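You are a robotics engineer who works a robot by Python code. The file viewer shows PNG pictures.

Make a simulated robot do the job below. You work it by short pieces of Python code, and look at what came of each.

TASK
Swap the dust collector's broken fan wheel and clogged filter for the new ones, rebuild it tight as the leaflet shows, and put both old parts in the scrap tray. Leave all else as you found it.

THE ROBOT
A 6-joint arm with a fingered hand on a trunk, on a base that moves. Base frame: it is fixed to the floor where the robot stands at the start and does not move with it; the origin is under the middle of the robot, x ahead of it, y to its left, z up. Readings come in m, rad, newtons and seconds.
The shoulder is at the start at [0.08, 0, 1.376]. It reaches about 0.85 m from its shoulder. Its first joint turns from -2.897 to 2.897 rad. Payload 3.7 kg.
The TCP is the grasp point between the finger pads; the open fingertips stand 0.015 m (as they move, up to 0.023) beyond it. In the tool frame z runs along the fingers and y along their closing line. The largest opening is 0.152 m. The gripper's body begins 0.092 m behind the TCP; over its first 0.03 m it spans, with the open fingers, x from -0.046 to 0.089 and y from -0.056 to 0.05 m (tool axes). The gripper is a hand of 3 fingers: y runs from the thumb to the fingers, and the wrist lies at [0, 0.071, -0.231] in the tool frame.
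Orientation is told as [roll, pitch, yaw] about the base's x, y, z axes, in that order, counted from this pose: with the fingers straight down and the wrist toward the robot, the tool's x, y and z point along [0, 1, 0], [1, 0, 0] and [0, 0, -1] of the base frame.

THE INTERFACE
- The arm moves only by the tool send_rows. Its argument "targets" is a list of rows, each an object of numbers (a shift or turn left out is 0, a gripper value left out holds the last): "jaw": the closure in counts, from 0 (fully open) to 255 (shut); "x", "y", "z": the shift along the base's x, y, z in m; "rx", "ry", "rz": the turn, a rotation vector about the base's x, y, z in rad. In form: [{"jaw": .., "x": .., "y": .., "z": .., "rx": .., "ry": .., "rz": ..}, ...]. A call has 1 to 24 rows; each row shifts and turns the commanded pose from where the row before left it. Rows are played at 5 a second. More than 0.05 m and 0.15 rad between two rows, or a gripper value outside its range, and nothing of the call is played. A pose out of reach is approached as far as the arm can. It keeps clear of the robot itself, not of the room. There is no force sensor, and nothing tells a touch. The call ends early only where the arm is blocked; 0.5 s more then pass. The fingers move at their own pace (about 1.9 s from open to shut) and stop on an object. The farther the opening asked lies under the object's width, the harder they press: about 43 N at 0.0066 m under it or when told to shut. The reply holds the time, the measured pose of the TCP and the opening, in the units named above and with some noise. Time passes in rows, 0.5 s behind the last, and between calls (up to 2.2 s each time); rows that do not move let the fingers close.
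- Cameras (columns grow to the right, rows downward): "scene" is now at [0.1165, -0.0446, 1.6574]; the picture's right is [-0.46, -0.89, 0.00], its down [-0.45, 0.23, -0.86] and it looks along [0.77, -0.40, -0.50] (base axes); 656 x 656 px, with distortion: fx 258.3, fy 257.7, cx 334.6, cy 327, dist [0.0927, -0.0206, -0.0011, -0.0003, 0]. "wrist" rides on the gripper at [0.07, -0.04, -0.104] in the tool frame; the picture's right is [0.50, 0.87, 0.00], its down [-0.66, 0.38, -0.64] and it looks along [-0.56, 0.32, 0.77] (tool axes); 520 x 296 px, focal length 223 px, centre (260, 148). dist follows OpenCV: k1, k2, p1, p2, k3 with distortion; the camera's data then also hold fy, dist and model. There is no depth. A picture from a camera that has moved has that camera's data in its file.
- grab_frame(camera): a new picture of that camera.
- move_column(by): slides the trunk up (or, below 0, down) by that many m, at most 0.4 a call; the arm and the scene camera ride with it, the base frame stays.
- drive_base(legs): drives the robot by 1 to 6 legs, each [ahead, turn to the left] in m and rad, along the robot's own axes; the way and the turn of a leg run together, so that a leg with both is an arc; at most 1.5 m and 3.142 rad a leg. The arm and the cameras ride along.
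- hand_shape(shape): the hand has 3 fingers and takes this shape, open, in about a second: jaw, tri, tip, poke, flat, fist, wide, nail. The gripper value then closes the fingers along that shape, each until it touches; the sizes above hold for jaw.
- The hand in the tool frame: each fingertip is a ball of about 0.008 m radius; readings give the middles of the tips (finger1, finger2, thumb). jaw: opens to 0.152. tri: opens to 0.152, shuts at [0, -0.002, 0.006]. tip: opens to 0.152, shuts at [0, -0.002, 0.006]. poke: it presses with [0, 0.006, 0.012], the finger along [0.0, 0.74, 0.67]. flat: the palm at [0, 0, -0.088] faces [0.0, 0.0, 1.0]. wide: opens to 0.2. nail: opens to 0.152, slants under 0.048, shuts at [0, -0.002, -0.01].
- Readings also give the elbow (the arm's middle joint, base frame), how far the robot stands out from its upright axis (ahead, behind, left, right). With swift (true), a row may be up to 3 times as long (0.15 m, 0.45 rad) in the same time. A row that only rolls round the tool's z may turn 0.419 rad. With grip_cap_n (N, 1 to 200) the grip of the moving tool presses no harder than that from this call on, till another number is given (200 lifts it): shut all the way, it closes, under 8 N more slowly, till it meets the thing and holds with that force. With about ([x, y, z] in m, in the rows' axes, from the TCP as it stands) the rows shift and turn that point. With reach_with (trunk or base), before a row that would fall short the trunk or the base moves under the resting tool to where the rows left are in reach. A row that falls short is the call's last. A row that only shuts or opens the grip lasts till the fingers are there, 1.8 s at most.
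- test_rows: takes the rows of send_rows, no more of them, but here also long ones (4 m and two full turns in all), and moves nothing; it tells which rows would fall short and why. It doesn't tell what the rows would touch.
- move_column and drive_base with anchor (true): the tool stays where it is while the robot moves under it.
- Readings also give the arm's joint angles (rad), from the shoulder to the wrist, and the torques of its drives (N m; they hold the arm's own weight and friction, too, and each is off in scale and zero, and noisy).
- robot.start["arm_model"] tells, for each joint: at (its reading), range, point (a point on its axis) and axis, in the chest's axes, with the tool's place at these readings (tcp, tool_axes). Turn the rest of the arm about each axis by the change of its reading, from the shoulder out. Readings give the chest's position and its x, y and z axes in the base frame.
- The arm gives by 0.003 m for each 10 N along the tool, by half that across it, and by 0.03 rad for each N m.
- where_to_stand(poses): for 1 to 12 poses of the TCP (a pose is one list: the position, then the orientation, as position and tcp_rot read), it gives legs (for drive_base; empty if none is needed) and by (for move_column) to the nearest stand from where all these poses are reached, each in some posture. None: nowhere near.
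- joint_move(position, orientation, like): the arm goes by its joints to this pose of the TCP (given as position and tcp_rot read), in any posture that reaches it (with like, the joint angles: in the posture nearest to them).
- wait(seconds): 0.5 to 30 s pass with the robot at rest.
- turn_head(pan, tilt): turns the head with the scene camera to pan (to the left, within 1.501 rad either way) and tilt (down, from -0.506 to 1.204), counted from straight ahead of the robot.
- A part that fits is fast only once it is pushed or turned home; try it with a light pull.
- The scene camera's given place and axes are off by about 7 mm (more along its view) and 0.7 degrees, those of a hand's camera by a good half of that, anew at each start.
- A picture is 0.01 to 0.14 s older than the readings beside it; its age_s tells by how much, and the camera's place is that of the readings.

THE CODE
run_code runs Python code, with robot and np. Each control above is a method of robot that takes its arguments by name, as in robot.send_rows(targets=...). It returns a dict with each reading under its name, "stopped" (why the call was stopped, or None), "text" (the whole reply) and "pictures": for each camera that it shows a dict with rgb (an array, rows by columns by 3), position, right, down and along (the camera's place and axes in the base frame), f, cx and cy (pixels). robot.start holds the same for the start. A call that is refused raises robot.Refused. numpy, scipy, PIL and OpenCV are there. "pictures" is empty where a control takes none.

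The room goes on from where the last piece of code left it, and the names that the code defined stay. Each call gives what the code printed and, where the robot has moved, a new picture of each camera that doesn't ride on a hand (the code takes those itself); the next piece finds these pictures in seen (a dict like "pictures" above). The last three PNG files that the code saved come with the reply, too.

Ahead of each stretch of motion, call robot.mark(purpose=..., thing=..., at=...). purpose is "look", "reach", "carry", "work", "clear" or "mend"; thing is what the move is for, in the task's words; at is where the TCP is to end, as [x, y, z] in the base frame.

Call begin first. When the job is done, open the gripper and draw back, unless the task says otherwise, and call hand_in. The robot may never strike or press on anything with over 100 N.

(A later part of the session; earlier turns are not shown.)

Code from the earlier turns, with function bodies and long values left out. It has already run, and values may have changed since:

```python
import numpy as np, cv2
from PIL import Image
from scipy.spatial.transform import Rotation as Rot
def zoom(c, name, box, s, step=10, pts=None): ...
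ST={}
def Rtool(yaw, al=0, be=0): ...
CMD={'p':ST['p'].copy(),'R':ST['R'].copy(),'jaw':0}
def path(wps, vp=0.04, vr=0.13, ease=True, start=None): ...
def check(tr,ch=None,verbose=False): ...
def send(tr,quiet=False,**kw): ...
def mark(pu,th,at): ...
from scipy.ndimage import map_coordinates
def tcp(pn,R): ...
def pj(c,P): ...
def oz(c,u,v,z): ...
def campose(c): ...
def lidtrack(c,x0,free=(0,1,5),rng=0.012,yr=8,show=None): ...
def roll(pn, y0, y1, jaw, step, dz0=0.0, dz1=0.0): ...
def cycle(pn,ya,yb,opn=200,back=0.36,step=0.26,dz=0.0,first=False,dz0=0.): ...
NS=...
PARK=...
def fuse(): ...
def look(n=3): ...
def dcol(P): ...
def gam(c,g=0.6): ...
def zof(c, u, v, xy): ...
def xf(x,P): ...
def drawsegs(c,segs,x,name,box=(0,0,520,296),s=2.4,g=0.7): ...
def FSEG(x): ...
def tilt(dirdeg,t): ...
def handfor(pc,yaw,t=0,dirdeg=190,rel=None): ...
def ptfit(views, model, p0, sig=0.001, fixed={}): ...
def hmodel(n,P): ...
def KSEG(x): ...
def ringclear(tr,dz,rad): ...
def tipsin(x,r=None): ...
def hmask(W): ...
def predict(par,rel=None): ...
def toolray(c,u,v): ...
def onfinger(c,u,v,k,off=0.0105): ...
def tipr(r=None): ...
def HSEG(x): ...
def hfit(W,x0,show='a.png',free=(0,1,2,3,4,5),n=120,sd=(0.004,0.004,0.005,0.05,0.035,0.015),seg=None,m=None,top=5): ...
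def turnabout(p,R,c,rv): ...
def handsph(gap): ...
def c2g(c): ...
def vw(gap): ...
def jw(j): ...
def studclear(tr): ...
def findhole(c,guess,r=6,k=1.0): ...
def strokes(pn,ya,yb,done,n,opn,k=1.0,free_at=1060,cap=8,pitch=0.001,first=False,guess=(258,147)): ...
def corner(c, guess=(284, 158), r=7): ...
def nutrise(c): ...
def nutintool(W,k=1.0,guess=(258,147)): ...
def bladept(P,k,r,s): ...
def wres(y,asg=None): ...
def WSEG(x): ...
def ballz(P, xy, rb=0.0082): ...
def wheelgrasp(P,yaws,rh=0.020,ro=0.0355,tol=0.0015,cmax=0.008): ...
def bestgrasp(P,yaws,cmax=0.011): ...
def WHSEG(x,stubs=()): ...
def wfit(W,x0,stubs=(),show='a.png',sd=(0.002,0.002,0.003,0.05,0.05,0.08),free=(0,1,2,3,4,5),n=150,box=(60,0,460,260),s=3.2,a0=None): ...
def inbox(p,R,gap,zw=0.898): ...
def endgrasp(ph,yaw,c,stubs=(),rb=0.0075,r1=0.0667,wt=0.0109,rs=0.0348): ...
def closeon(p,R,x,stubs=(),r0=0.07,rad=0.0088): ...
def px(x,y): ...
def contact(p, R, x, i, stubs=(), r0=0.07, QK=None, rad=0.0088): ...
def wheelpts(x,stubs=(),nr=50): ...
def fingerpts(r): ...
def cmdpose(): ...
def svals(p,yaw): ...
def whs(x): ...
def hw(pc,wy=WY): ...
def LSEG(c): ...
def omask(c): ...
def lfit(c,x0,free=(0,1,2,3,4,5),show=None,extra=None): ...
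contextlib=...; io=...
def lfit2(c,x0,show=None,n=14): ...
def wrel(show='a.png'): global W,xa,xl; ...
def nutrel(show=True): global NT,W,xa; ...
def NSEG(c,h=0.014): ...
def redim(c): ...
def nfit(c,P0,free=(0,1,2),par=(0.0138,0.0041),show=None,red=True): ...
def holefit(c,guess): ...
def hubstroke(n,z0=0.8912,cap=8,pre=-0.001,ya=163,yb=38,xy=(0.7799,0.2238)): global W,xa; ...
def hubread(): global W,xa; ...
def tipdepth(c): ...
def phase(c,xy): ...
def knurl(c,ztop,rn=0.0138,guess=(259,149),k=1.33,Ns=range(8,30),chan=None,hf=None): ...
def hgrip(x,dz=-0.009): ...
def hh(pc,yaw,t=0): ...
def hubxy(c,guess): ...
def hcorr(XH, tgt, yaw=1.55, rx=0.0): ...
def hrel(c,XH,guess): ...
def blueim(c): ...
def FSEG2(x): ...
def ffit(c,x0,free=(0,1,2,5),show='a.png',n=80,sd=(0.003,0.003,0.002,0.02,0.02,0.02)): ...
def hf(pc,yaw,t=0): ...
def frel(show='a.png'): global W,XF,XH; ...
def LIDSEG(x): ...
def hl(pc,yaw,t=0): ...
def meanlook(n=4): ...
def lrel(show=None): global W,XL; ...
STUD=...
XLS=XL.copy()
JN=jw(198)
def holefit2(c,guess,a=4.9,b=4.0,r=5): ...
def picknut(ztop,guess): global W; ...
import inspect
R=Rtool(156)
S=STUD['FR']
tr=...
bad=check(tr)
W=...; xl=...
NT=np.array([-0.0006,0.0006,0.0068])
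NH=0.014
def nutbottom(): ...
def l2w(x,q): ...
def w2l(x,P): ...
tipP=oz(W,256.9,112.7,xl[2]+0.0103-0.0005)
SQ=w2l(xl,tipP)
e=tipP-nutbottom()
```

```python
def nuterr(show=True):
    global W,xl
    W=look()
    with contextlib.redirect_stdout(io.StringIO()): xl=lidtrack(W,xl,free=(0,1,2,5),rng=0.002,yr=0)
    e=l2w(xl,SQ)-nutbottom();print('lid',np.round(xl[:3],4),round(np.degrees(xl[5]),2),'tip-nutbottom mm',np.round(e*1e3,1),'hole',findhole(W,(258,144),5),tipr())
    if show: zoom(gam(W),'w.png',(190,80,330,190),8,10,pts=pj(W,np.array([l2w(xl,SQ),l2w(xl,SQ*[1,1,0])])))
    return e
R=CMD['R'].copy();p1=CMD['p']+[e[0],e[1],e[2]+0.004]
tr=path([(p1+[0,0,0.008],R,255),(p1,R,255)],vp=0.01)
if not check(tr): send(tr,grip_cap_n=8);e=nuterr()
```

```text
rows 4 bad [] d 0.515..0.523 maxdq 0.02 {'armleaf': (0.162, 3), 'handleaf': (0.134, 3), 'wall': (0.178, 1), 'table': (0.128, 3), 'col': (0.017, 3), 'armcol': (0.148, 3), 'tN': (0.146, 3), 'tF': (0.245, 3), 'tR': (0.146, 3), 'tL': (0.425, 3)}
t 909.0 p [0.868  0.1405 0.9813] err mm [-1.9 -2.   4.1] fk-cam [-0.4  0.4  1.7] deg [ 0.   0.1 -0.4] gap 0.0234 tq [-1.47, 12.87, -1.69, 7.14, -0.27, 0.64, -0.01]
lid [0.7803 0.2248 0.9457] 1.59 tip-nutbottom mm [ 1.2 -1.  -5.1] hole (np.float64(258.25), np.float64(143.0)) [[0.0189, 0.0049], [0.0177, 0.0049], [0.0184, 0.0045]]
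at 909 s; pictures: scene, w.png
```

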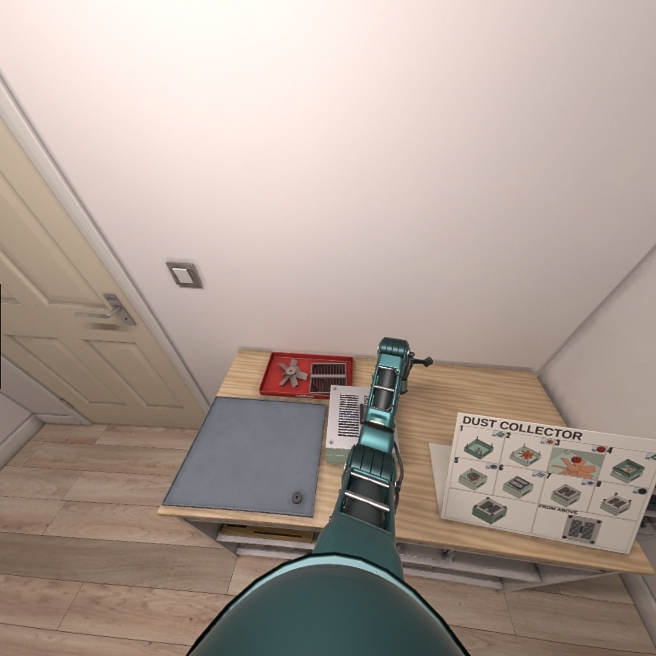

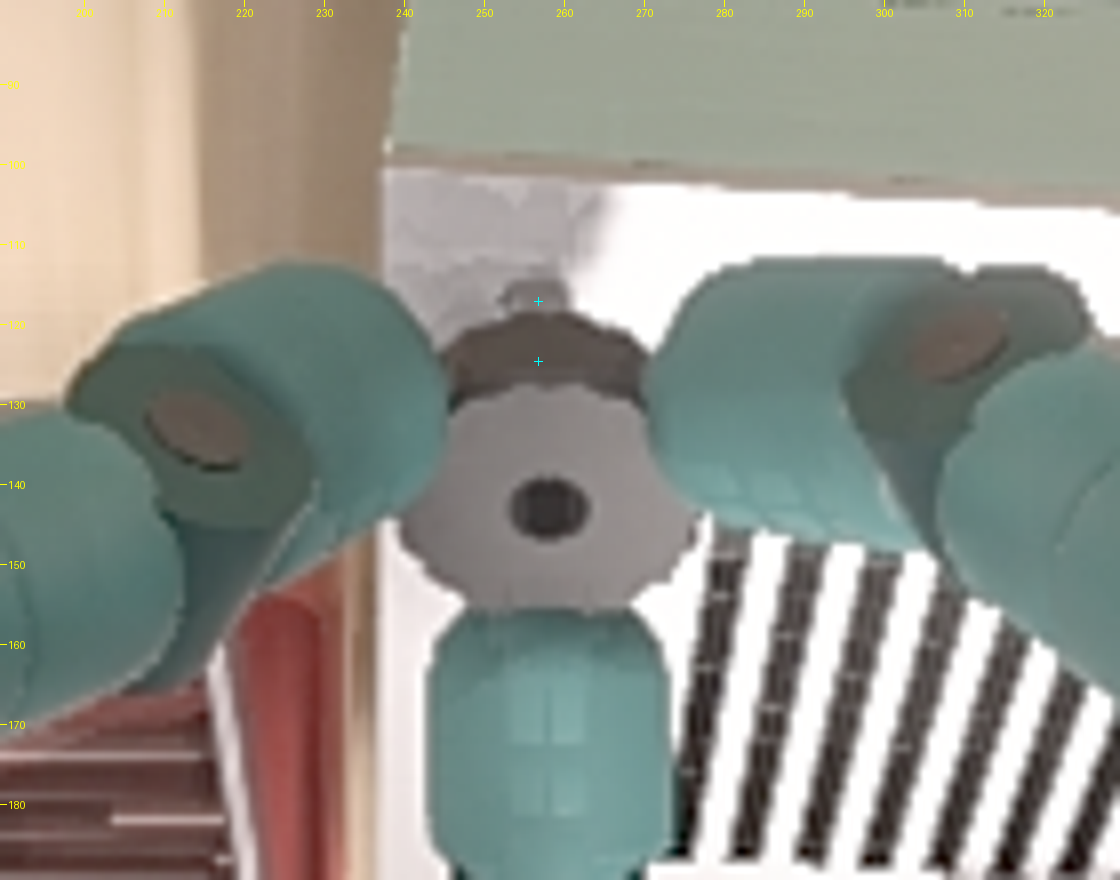

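```python
p1=CMD['p']+[e[0],e[1],-0.004]
tr=[(p1+[0,0,0.002],R,255),(p1,R,255)]
if not check(tr): send(tr,grip_cap_n=8);e=nuterr()
```

```text
rows 2 bad [] d 0.525..0.526 maxdq 0.01 {'armleaf': (0.16, 0), 'handleaf': (0.134, 1), 'wall': (0.177, 0), 'table': (0.124, 1), 'col': (0.013, 1), 'armcol': (0.147, 1), 'tN': (0.143, 1), 'tF': (0.242, 1), 'tR': (0.143, 1), 'tL': (0.424, 1)}
t 909.9 p [0.8692 0.1409 0.9761] err mm [-1.9 -0.6  2.9] fk-cam [ 0.  -0.7  0.7] deg [ 0.   0.1 -0.4] gap 0.0231 tq [-1.3, 13.93, -1.73, 7.01, -0.25, 0.68, 0.04]
lid [0.7795 0.2253 0.9455] 1.58 tip-nutbottom mm [-0.8 -1.   0. ] hole (np.float64(258.25), np.float64(143.0)) [[0.0173, 0.0051], [0.0177, 0.0049], [0.0184, 0.0045]]
at 910 s; pictures: scene, w.png
```

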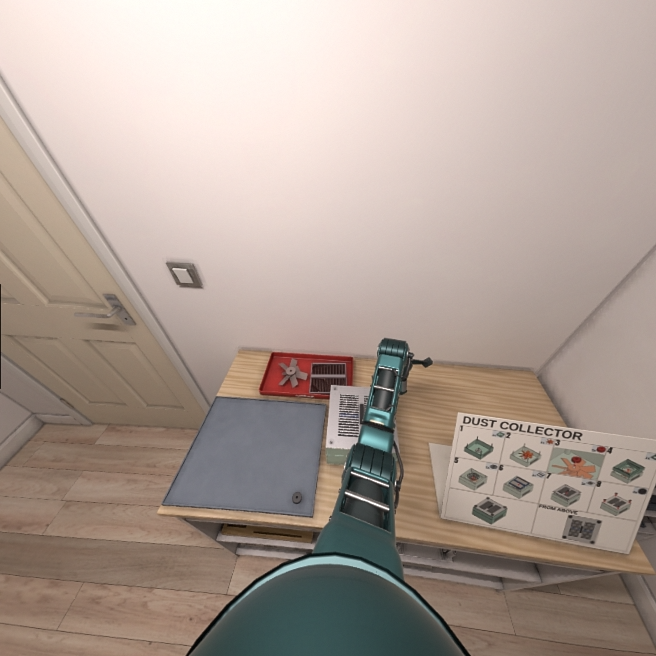

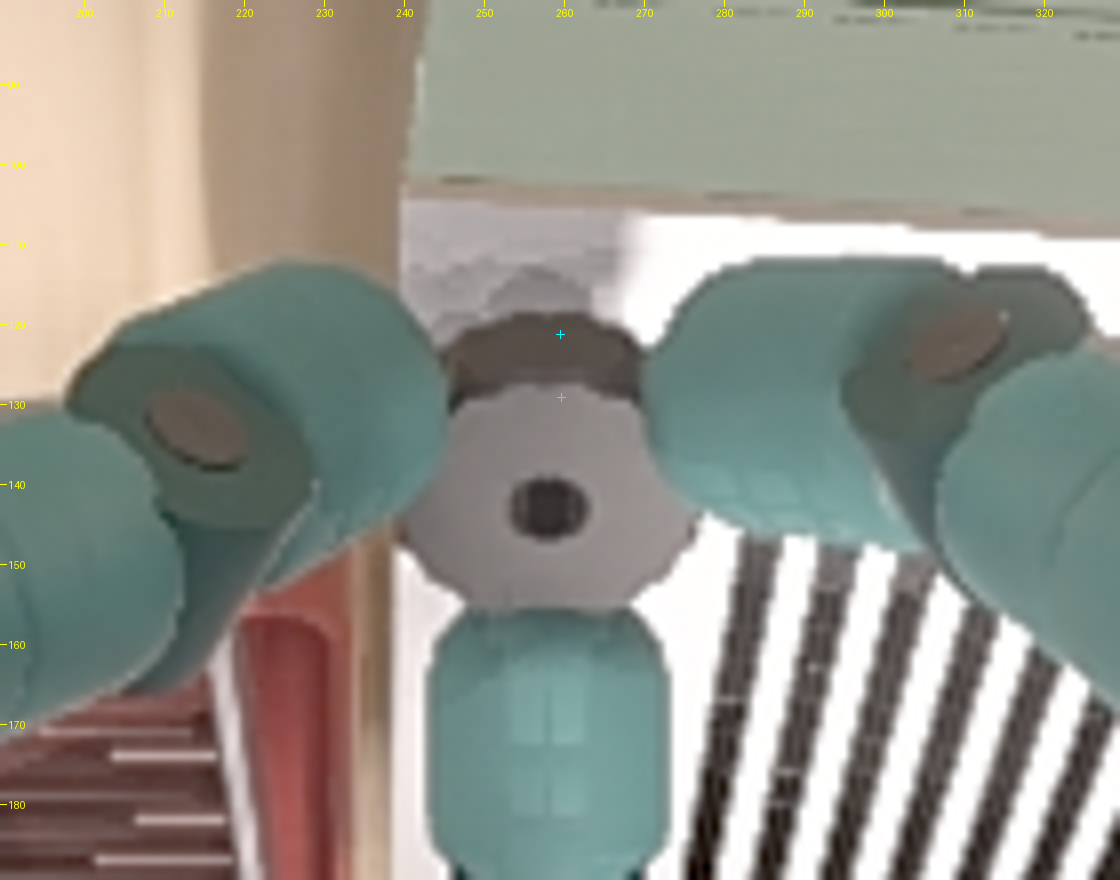

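```python
p1=CMD['p']+[e[0],e[1],0]
tr=[(p1,R,255),(p1+[0,0,-0.002],R,255),(p1+[0,0,-0.004],R,255)]
if not check(tr): send(tr,grip_cap_n=8);e=nuterr()
```

```text
rows 3 bad [] d 0.525..0.527 maxdq 0.01 {'armleaf': (0.158, 1), 'handleaf': (0.133, 0), 'wall': (0.178, 0), 'table': (0.12, 2), 'col': (0.009, 2), 'armcol': (0.146, 2), 'tN': (0.141, 2), 'tF': (0.242, 1), 'tR': (0.14, 2), 'tL': (0.424, 2)}
t 911.1 p [0.8675 0.1396 0.9721] err mm [-2.7 -0.9  2.9] fk-cam [-0.4  1.2  0.1] deg [ 0.1  0.1 -0.4] gap 0.0231 tq [-0.09, 14.05, -1.6, 6.34, -0.62, 0.7, -0.14]
lid [0.7795 0.2254 0.9458] 1.46 tip-nutbottom mm [0.7 0.2 4.4] hole (np.float64(258.0), np.float64(143.5)) [[0.0173, 0.0051], [0.0177, 0.0049], [0.0184, 0.0045]]
at 911 s; pictures: scene, w.png
```

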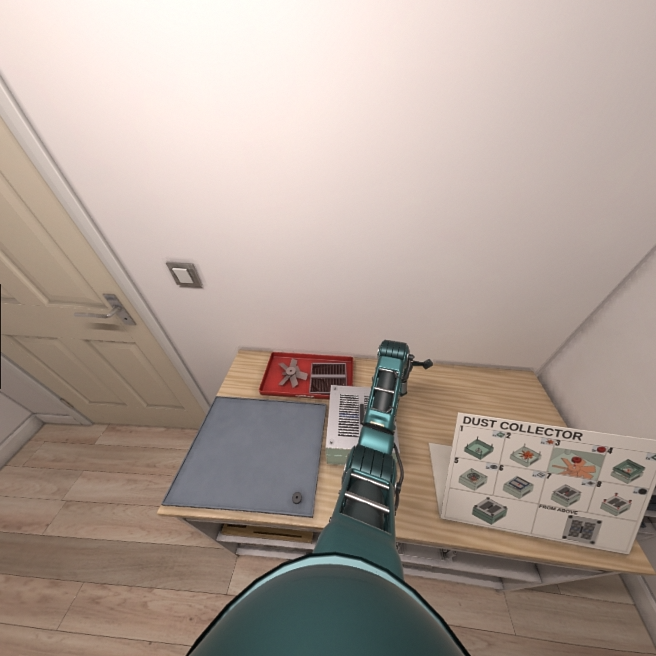

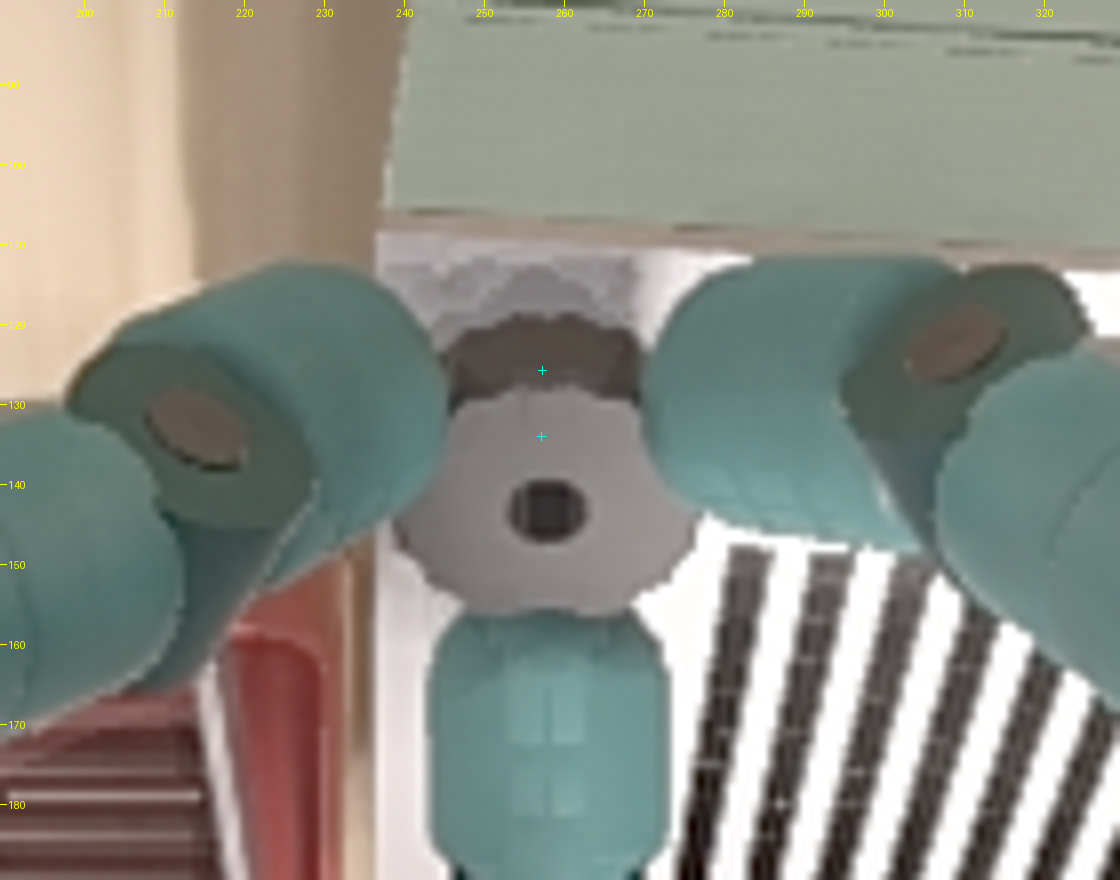

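```python
mark('work','black lid nut on the far right stud',np.r_[S[:2],0.965])
def nutstat(r,guess=(258,145)):
    global W,xl
    W=look()
    with contextlib.redirect_stdout(io.StringIO()): xl=lidtrack(W,xl,free=(0,1,2,5),rng=0.002,yr=1.5)
    h=findhole(W,guess,6);s=l2w(xl,SQ);zz,res=zof(W,h[0],h[1],s[:2])
    print(NS['done'],'t',r['t'],'err',np.round((ST['pm']-CMD['p'])*1e3,1),'tcp-stud',np.round((ST['pm']-s)[:2]*1e3,1),'lag %.1f'%np.degrees(Rot.from_matrix(ST['R']@CMD['R'].T).as_rotvec()[2]),'gap',r['finger_gap'],'hole',np.round(h,1),'top-lid %.1f'%((zz-xl[2])*1e3),np.round(res,1),'lid',np.round(xl[:3],4),round(np.degrees(xl[5]),1),'tq',r['joint torques'][1],r['joint torques'][3],[t[0] for t in tipr()]);NS['log'].append(W)
NS=dict(done=0,log=[])
p1=CMD['p']+[-0.0005,0,-0.0045];pn=np.r_[0.8692,0.1406,p1[2]-0.006]
tr=[(p1+[0,0,0.002],R,255),(p1,R,255)]+roll(pn,156,72,255,0.26)
bad=check(tr)
if not bad:
    r=send(tr,grip_cap_n=8);NS['done']=84;nutstat(r);zoom(gam(W),'w.png',(190,80,330,190),8,10,pts=pj(W,np.array([l2w(xl,SQ),l2w(xl,SQ*[1,1,0])])))
```

```text
rows 9 bad [] d 0.527..0.600 maxdq 0.27 {'armleaf': (0.156, 1), 'handleaf': (0.086, 5), 'wall': (0.164, 8), 'table': (0.115, 1), 'col': (0.004, 1), 'armcol': (0.144, 1), 'tN': (0.137, 1), 'tF': (0.23, 6), 'tR': (0.136, 2), 'tL': (0.422, 1)}
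t 913.4 p [0.8672 0.14   0.9667] err mm [-2.  -0.6  2.1] fk-cam [-1.4 -0.2  0.1] deg [-0.1 -0.1 -0. ] gap 0.0235 tq [-0.56, 14.93, -1.48, 4.57, -0.86, -0.48, -0.13]
84 t 913.4 err [-2.  -0.6  2.1] tcp-stud [-0.8 -0.9] lag -0.0 gap 0.0235 hole [258.8 144. ] top-lid 16.4 0.3 lid [0.7792 0.2252 0.9446] 1.8 tq 14.93 4.57 [0.0173, 0.0177, 0.0184]
at 913 s; pictures: scene, w.png
```

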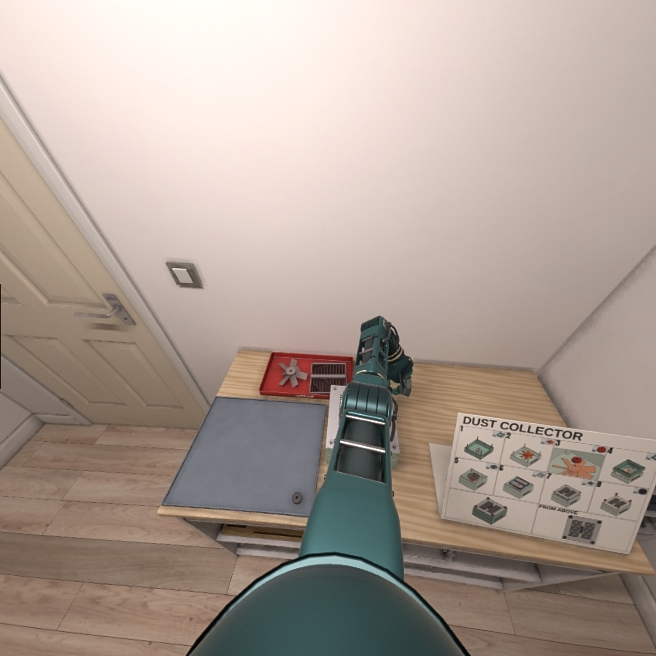

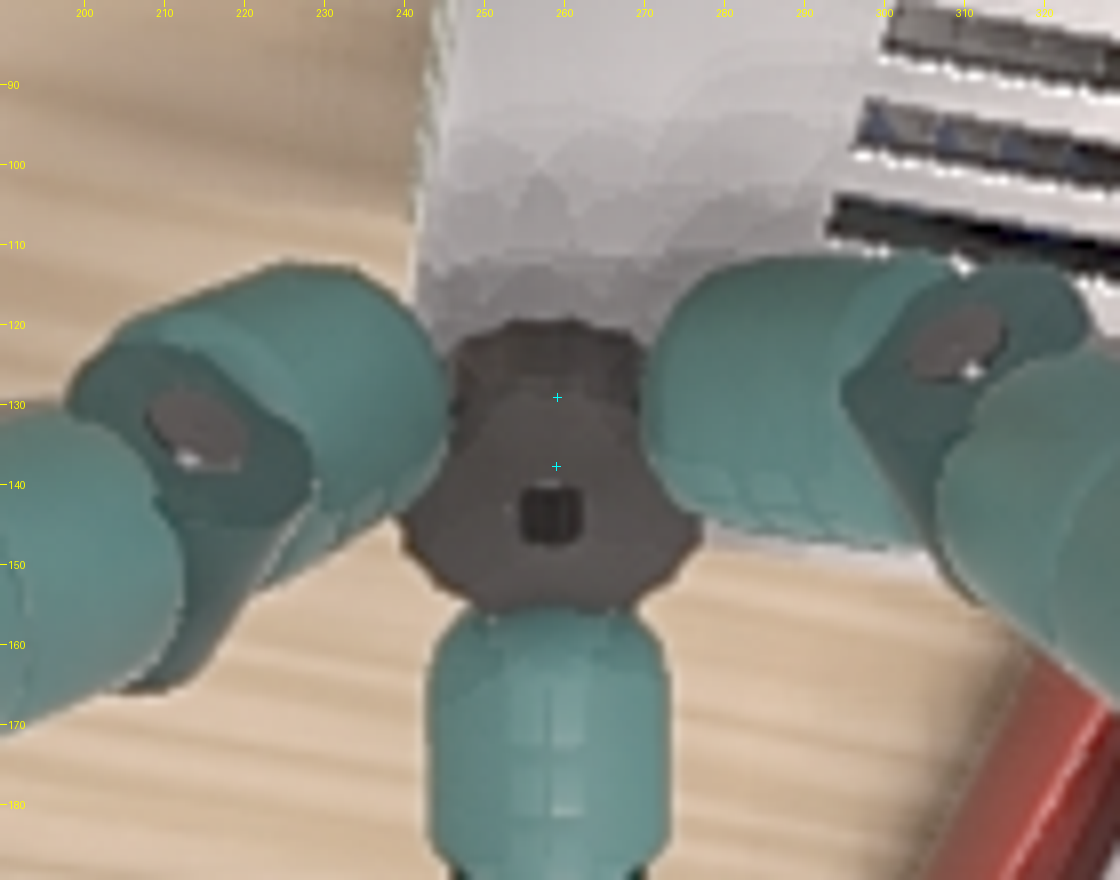

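```python
def nutstrokes(n,cap=8,pre=-0.001,lagmax=0.7):
    for i in range(n):
        pn=np.r_[NS['xy'],NS['z0']-NS['done']/360*0.001]
        tr=cycle(pn,NS['ya'],NS['yb'],opn=JN,dz0=pre,dz=-0.0002)
        with contextlib.redirect_stdout(io.StringIO()): bad=check(tr)
        if bad: print('bad rows',bad);return
        r=send(tr,quiet=True,grip_cap_n=cap);NS['done']+=NS['ya']-NS['yb'];x0=xl.copy();nutstat(r,guess=(258,147))
        lag=np.degrees(Rot.from_matrix(ST['R']@CMD['R'].T).as_rotvec()[2])
        if r['stopped'] or r['finger_gap']<0.018 or abs(lag)>lagmax or np.linalg.norm(xl[:2]-x0[:2])>0.003: print('CHECK');break
    zoom(gam(W),'w.png',(190,80,330,190),8,10,pts=pj(W,np.array([l2w(xl,SQ),l2w(xl,SQ*[1,1,0])])))
NS.update(xy=(0.8695,0.141),z0=0.9568,ya=156,yb=72)
nutstrokes(3)
```

```text
168 t 919.2 err [-2.9 -0.6  2.6] tcp-stud [-1.3 -0.8] lag -0.2 gap 0.0234 hole [258.2 147.5] top-lid 16.3 0.5 lid [0.779  0.2255 0.9449] 1.8 tq 16.21 6.12 [0.0173, 0.018, 0.0184]
252 t 924.3 err [-2.8 -0.4  3.5] tcp-stud [-2.  -0.9] lag 0.0 gap 0.0191 hole [257.8 148.5] top-lid 16.3 0.8 lid [0.7798 0.2257 0.9457] 1.8 tq 16.38 6.66 [0.0182, 0.018, 0.0165]
336 t 929.3 err [-1.6 -0.8  2.7] tcp-stud [-1.1 -0.9] lag -0.3 gap 0.0181 hole [258.5 147. ] top-lid 15.9 0.4 lid [0.7804 0.2255 0.9445] 1.7 tq 15.32 4.91 [0.0182, 0.018, 0.0175]
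at 929 s; pictures: scene, w.png
```

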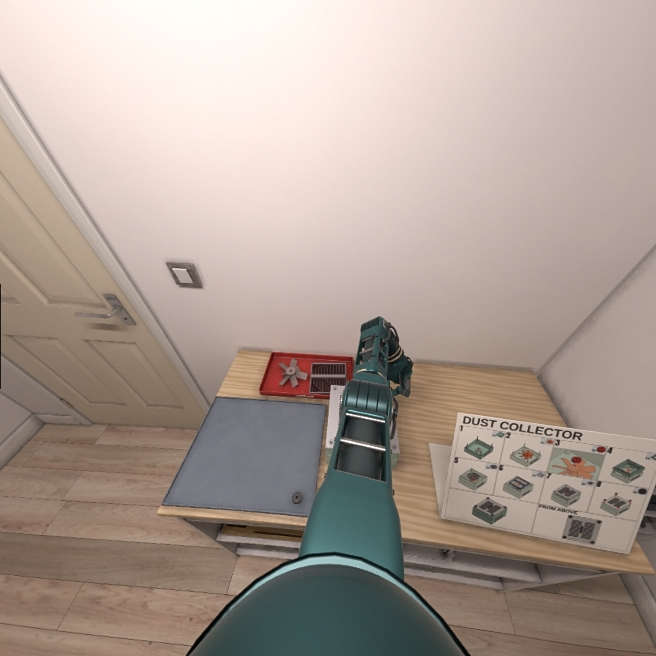

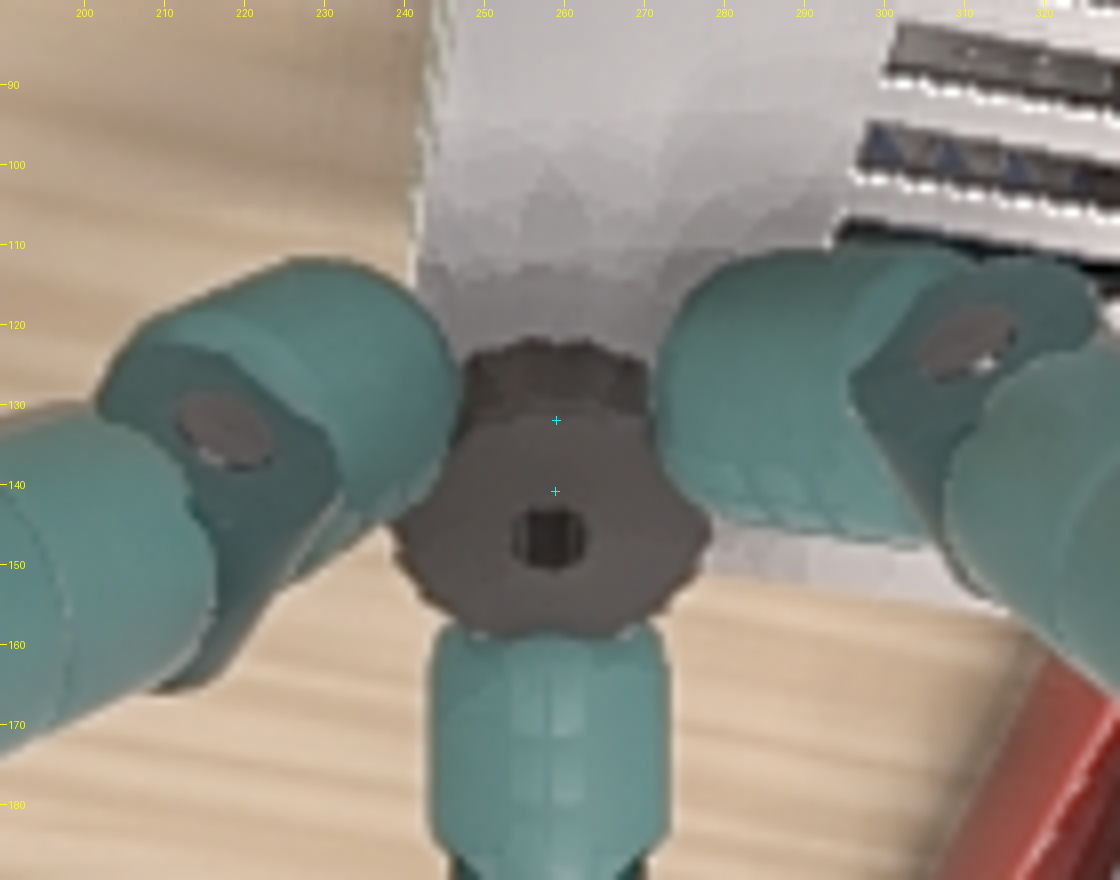

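```python
def nutstrokes(n,cap=8,pre=-0.001,lagmax=0.7):
    for i in range(n):
        pn=np.r_[NS['xy'],NS['z0']-NS['done']/360*0.001]
        tr=cycle(pn,NS['ya'],NS['yb'],opn=JN,dz0=pre,dz=-0.0002)
        with contextlib.redirect_stdout(io.StringIO()): bad=check(tr)
        if bad: print('bad rows',bad);return
        r=send(tr,quiet=True,grip_cap_n=cap);NS['done']+=NS['ya']-NS['yb'];x0=xl.copy();nutstat(r,guess=(258,147))
        lag=np.degrees(Rot.from_matrix(ST['R']@CMD['R'].T).as_rotvec()[2])
        if r['stopped'] or r['finger_gap']<0.015 or abs(lag)>lagmax or np.linalg.norm(xl[:2]-x0[:2])>0.003: print('CHECK');break
    L=NS['log'][-6:];Image.fromarray(np.vstack([np.hstack([cv2.resize(gam(c)['rgb'][100:180,200:320] if isinstance(gam(c),dict) else gam(c)[100:180,200:320],None,fx=4,fy=4,interpolation=cv2.INTER_CUBIC) for c in (L+L[-1:]*6)[k:k+3]]) for k in (0,3)])).save('w.png')
NS.update(xy=(0.8702,0.1414))
nutstrokes(5)
```

```text
420 t 934.4 err [-1.4 -1.4  3.3] tcp-stud [-0.1 -0.5] lag -0.2 gap 0.0205 hole [257.8 145.8] top-lid 15.4 0.9 lid [0.78   0.2247 0.9454] 1.8 tq 14.69 4.13 [0.0182, 0.018, 0.0177]
504 t 939.7 err [-1.9 -2.6  3.4] tcp-stud [-0.7 -1.6] lag -0.2 gap 0.0212 hole [259.2 146.5] top-lid 15.1 0.8 lid [0.7802 0.2246 0.9453] 1.8 tq 14.54 4.73 [0.0183, 0.018, 0.0177]
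588 t 945.3 err [-3.2 -2.   2.1] tcp-stud [-0.4 -1.5] lag -0.4 gap 0.0205 hole [259.5 146.5] top-lid 15.3 0.7 lid [0.7786 0.2252 0.9441] 1.7 tq 15.16 4.32 [0.0183, 0.0176, 0.0179]
672 t 950.5 err [-3.8 -1.4  3.4] tcp-stud [-1.4 -1.2] lag -0.3 gap 0.0197 hole [258.5 147.2] top-lid 14.9 0.8 lid [0.7789 0.2254 0.9453] 1.8 tq 15.89 5.43 [0.0165, 0.0187, 0.0176]
756 t 955.6 err [-3.6 -1.2  3.7] tcp-stud [-1.3 -0.8] lag -0.2 gap 0.0188 hole [258.  146.8] top-lid 14.6 0.6 lid [0.7792 0.2253 0.9452] 1.7 tq 15.86 5.99 [0.0189, 0.0187, 0.0171]
at 956 s; pictures: scene, w.png
```

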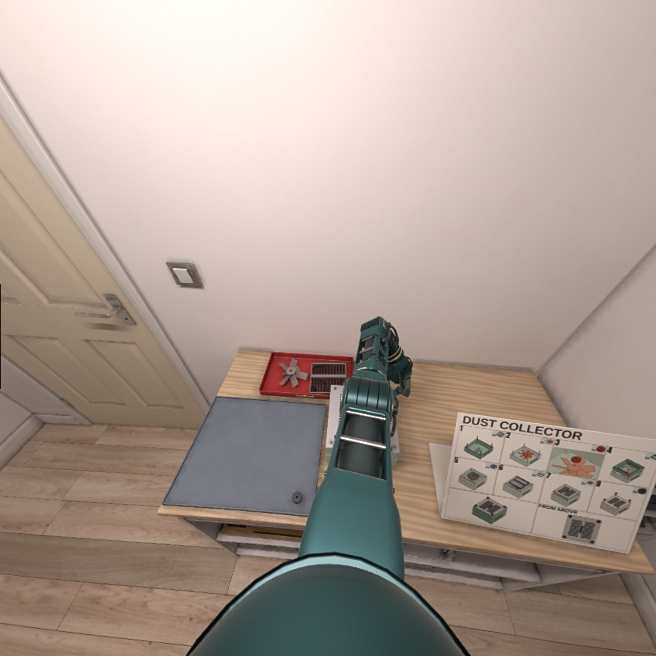

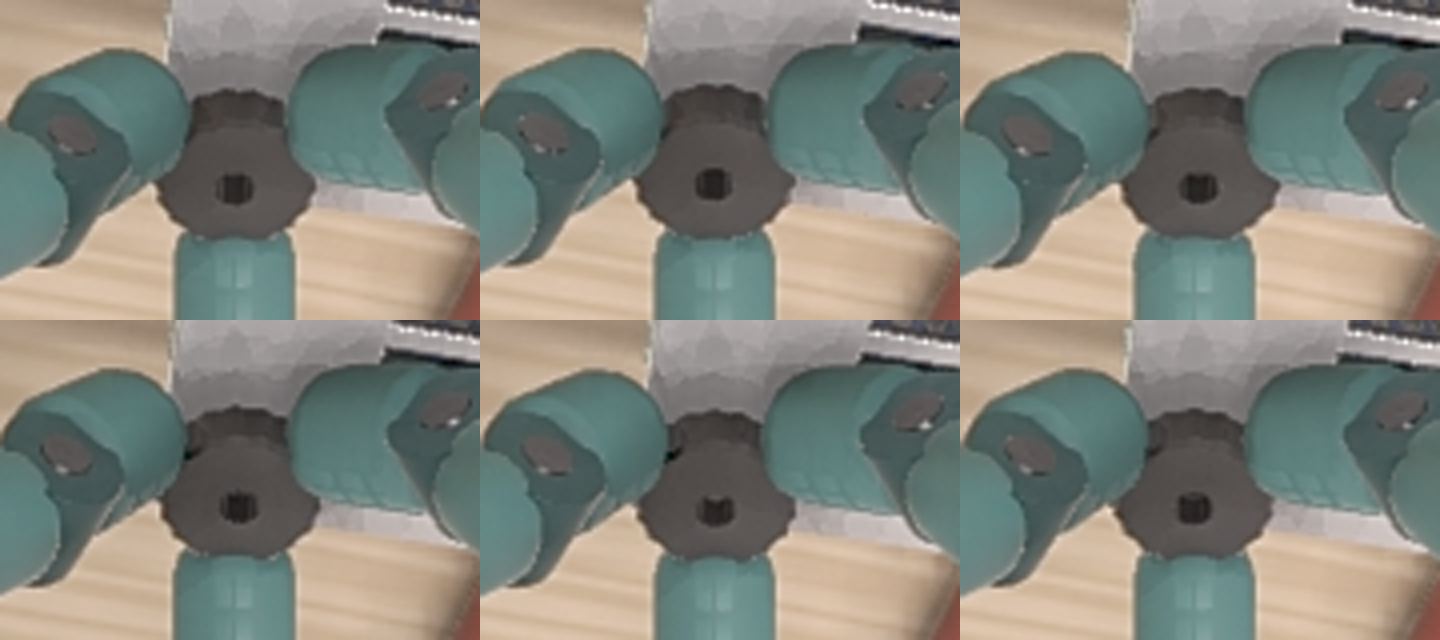

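```python
nutstrokes(3,cap=8)
if abs(np.degrees(Rot.from_matrix(ST['R']@CMD['R'].T).as_rotvec()[2]))<0.5: nutstrokes(1,cap=16,lagmax=0.4)
```

```text
840 t 961.1 err [-2.5 -0.5  3.6] tcp-stud [-0.3 -0.4] lag -0.1 gap 0.0217 hole [257.2 145.5] top-lid 14.4 1.1 lid [0.7792 0.2256 0.9452] 1.8 tq 13.94 4.46 [0.0189, 0.0175, 0.0182]
924 t 966.5 err [-2.9 -0.9  3.2] tcp-stud [-0.4 -1.1] lag -0.1 gap 0.0227 hole [258.2 146.2] top-lid 14.0 1.2 lid [0.7792 0.2262 0.9454] 1.6 tq 15.03 5.86 [0.0189, 0.0186, 0.0181]
1008 t 971.6 err [-3.1 -1.   2.7] tcp-stud [-0.8 -1.4] lag -0.1 gap 0.0218 hole [258.5 147. ] top-lid 13.8 1.3 lid [0.779  0.2261 0.945 ] 1.8 tq 16.57 5.72 [0.0189, 0.0186, 0.0188]
1092 t 976.7 err [-4.1 -1.2  2.8] tcp-stud [-1.7 -1.1] lag -0.2 gap 0.0192 hole [258.  147.8] top-lid 13.5 1.1 lid [0.779  0.2256 0.9449] 1.8 tq 16.12 5.4 [0.0177, 0.0186, 0.0174]
at 977 s; pictures: scene, w.png
```

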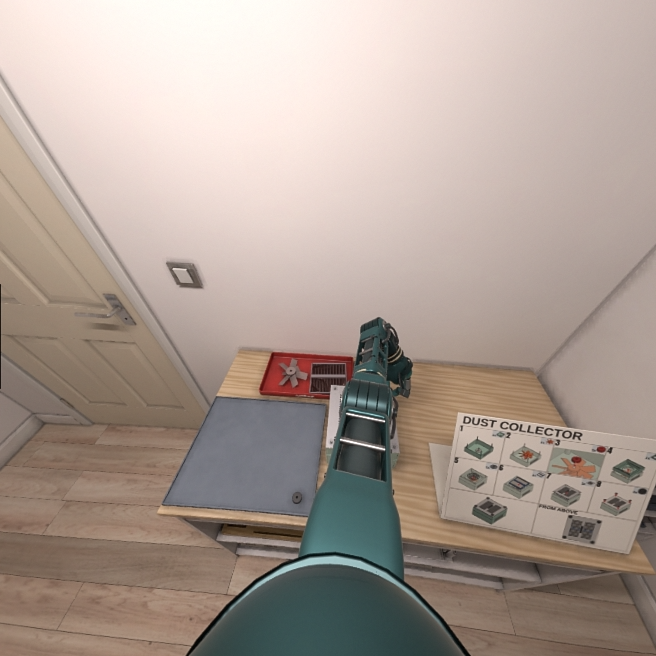

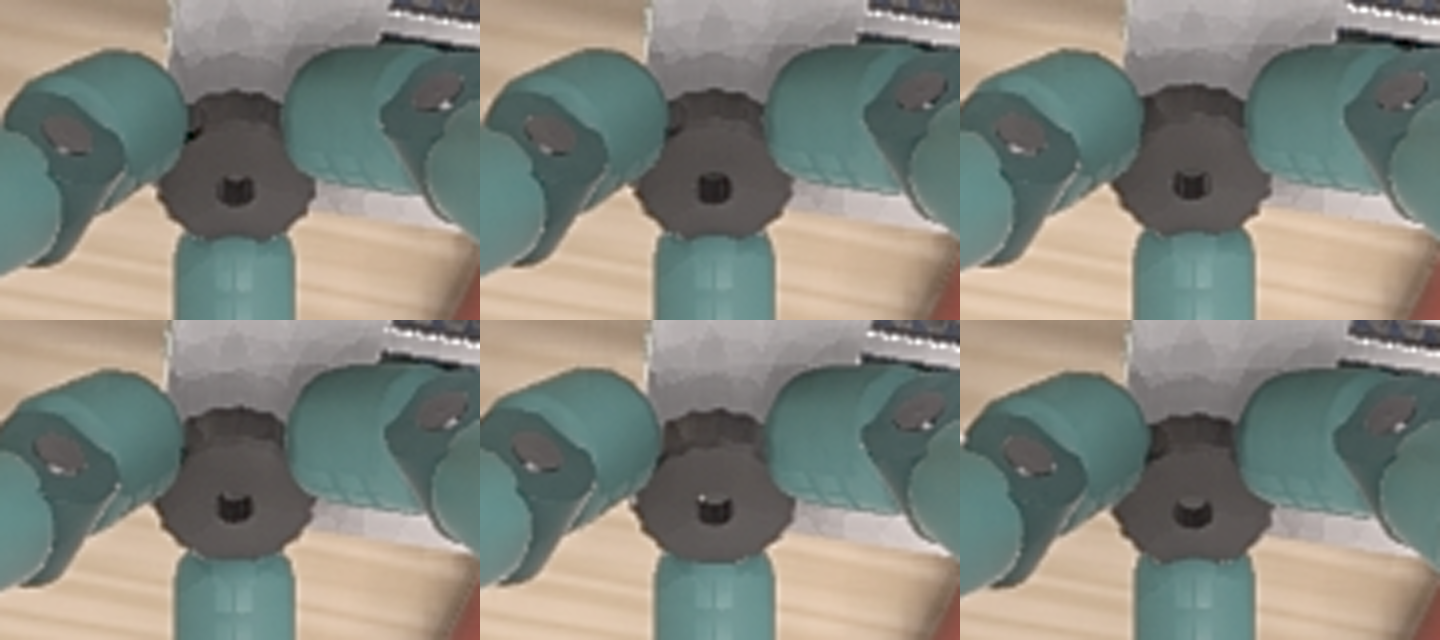

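```python
nutstrokes(3,cap=18,lagmax=0.35)
```

```text
1176 t 982.1 err [-3.1 -1.4  3.7] tcp-stud [-1.1 -1.6] lag 0.0 gap 0.0209 hole [259. 147.] top-lid 13.5 1.0 lid [0.7791 0.2257 0.9455] 1.9 tq 16.67 5.54 [0.0175, 0.0176, 0.0171]
1260 t 987.1 err [-2.1 -0.8  3. ] tcp-stud [-0.  -1.1] lag 0.4 gap 0.0196 hole [258. 146.] top-lid 13.7 1.6 lid [0.7794 0.2262 0.9447] 1.7 tq 14.82 5.74 [0.0176, 0.0176, 0.0163]
CHECK
at 987 s; pictures: scene, w.png
```

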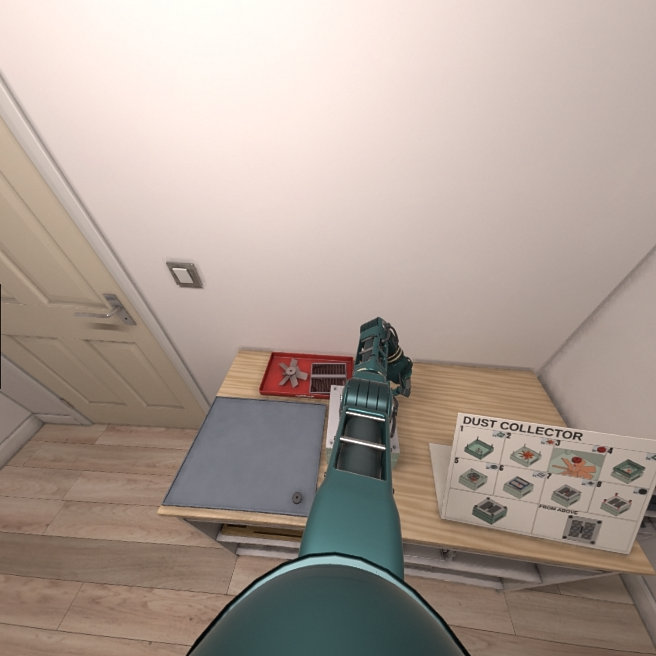

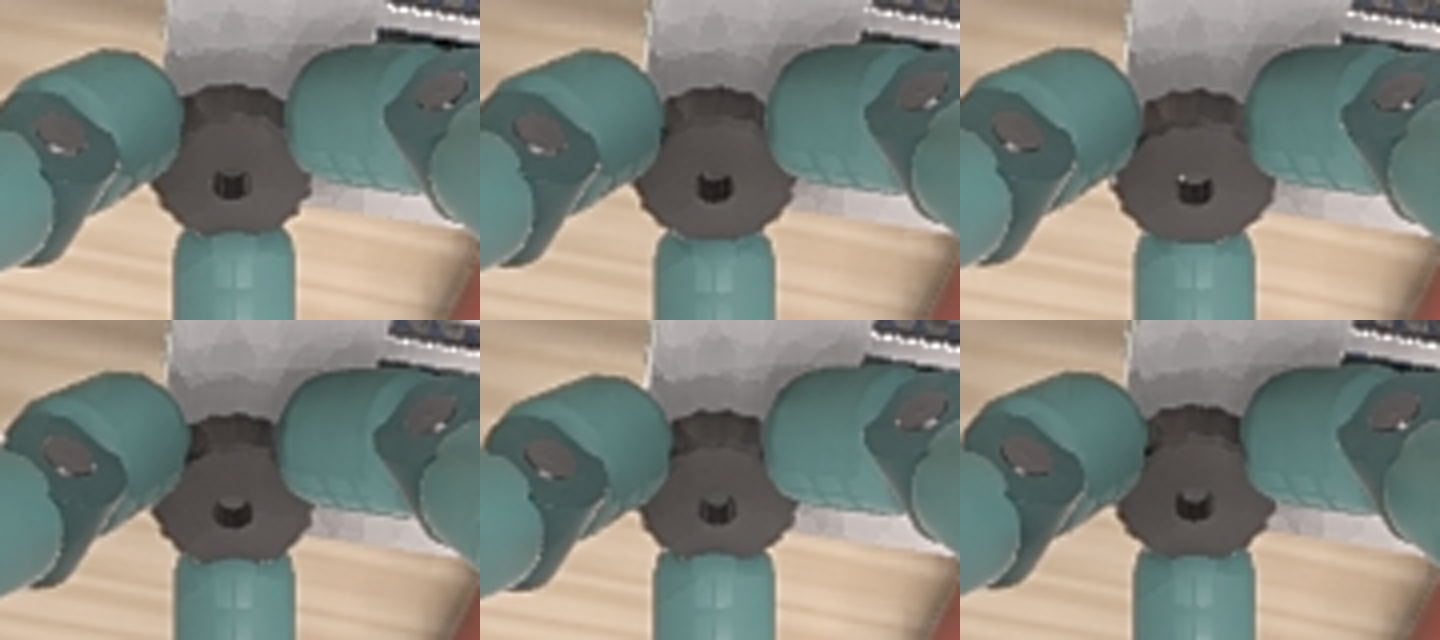

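```python
def nutprof(c,ztop=0.9592,guess=(258,147)):
    h=findhole(c,guess,6);P=oz(c,h[0],h[1],ztop);an=np.radians(np.arange(0,360,2.));rr=np.arange(0.008,0.016,0.0001)
    X=P+np.stack([np.outer(rr,np.cos(an)),np.outer(rr,np.sin(an)),np.zeros((len(rr),len(an)))],-1)
    uv=np.array(pj(c,X.reshape(-1,3))).reshape(len(rr),len(an),2)
    return np.stack([map_coordinates(c['rgb'][...,k].astype(np.float32),[uv[...,1],uv[...,0]],order=3) for k in range(3)],-1)
im=np.vstack([nutprof(c) for c in NS['log'][-8:]]);im=(255*(np.clip(im,0,255)/255)**0.6).astype(np.uint8)
Image.fromarray(im).resize((1440,im.shape[0]*2),Image.BICUBIC).save('p.png')
```

```text
at 987 s; pictures: p.png
```

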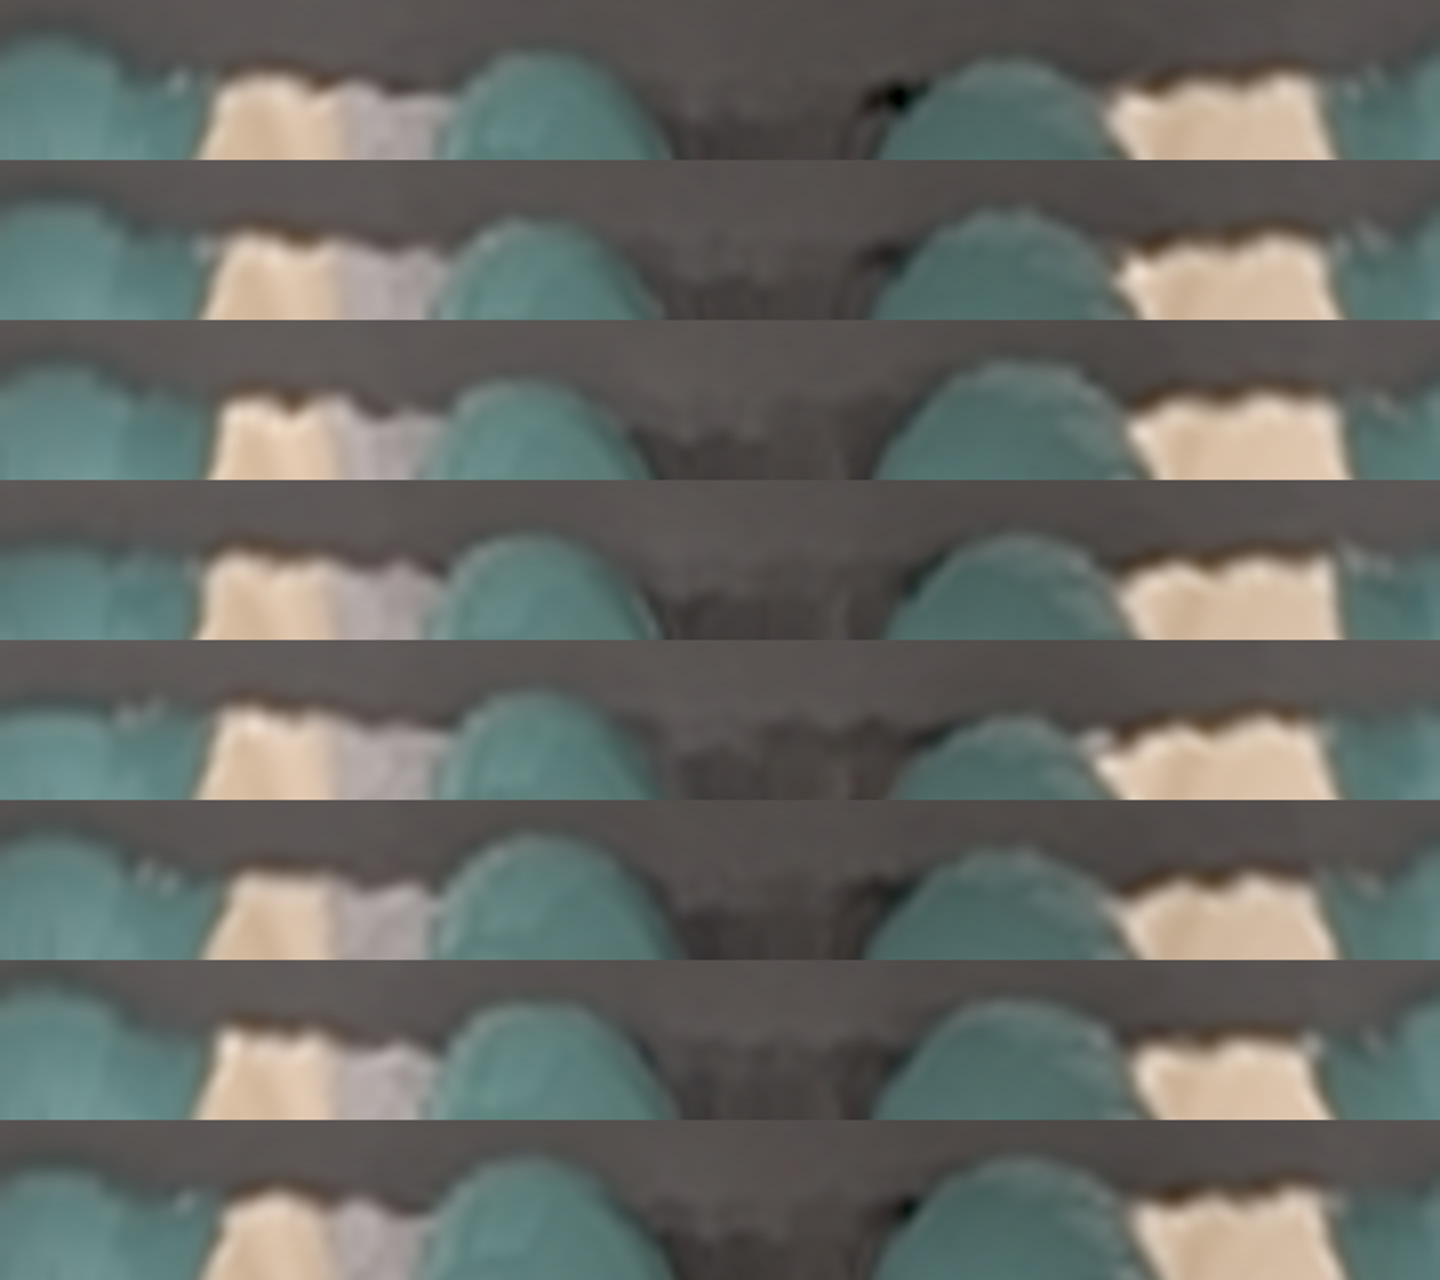

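```python
nutstrokes(1,cap=22,lagmax=0.35)
im=np.vstack([nutprof(c) for c in NS['log'][-4:]]);im=(255*(np.clip(im,0,255)/255)**0.6).astype(np.uint8)
Image.fromarray(im).resize((1440,im.shape[0]*2),Image.BICUBIC).save('p.png');print(ST['r']['joint torques'],ST['r']['fingertips'])
```

```text
1344 t 992.6 err [-4.  -1.1  3.2] tcp-stud [-2.8 -1.2] lag 1.1 gap 0.0224 hole [256.8 149.2] top-lid 13.6 2.0 lid [0.7802 0.2258 0.9448] 1.8 tq 17.86 6.82 [0.0157, 0.0198, 0.0162]
CHECK
[-0.03, 17.86, -1.77, 6.82, -1.07, 0.93, 0.83] [[0.0136, 0.0078, 0.0058], [-0.0168, 0.0105, 0.005], [-0.0008, -0.0162, 0.0048]]
at 993 s; pictures: scene, w.png, p.png
```

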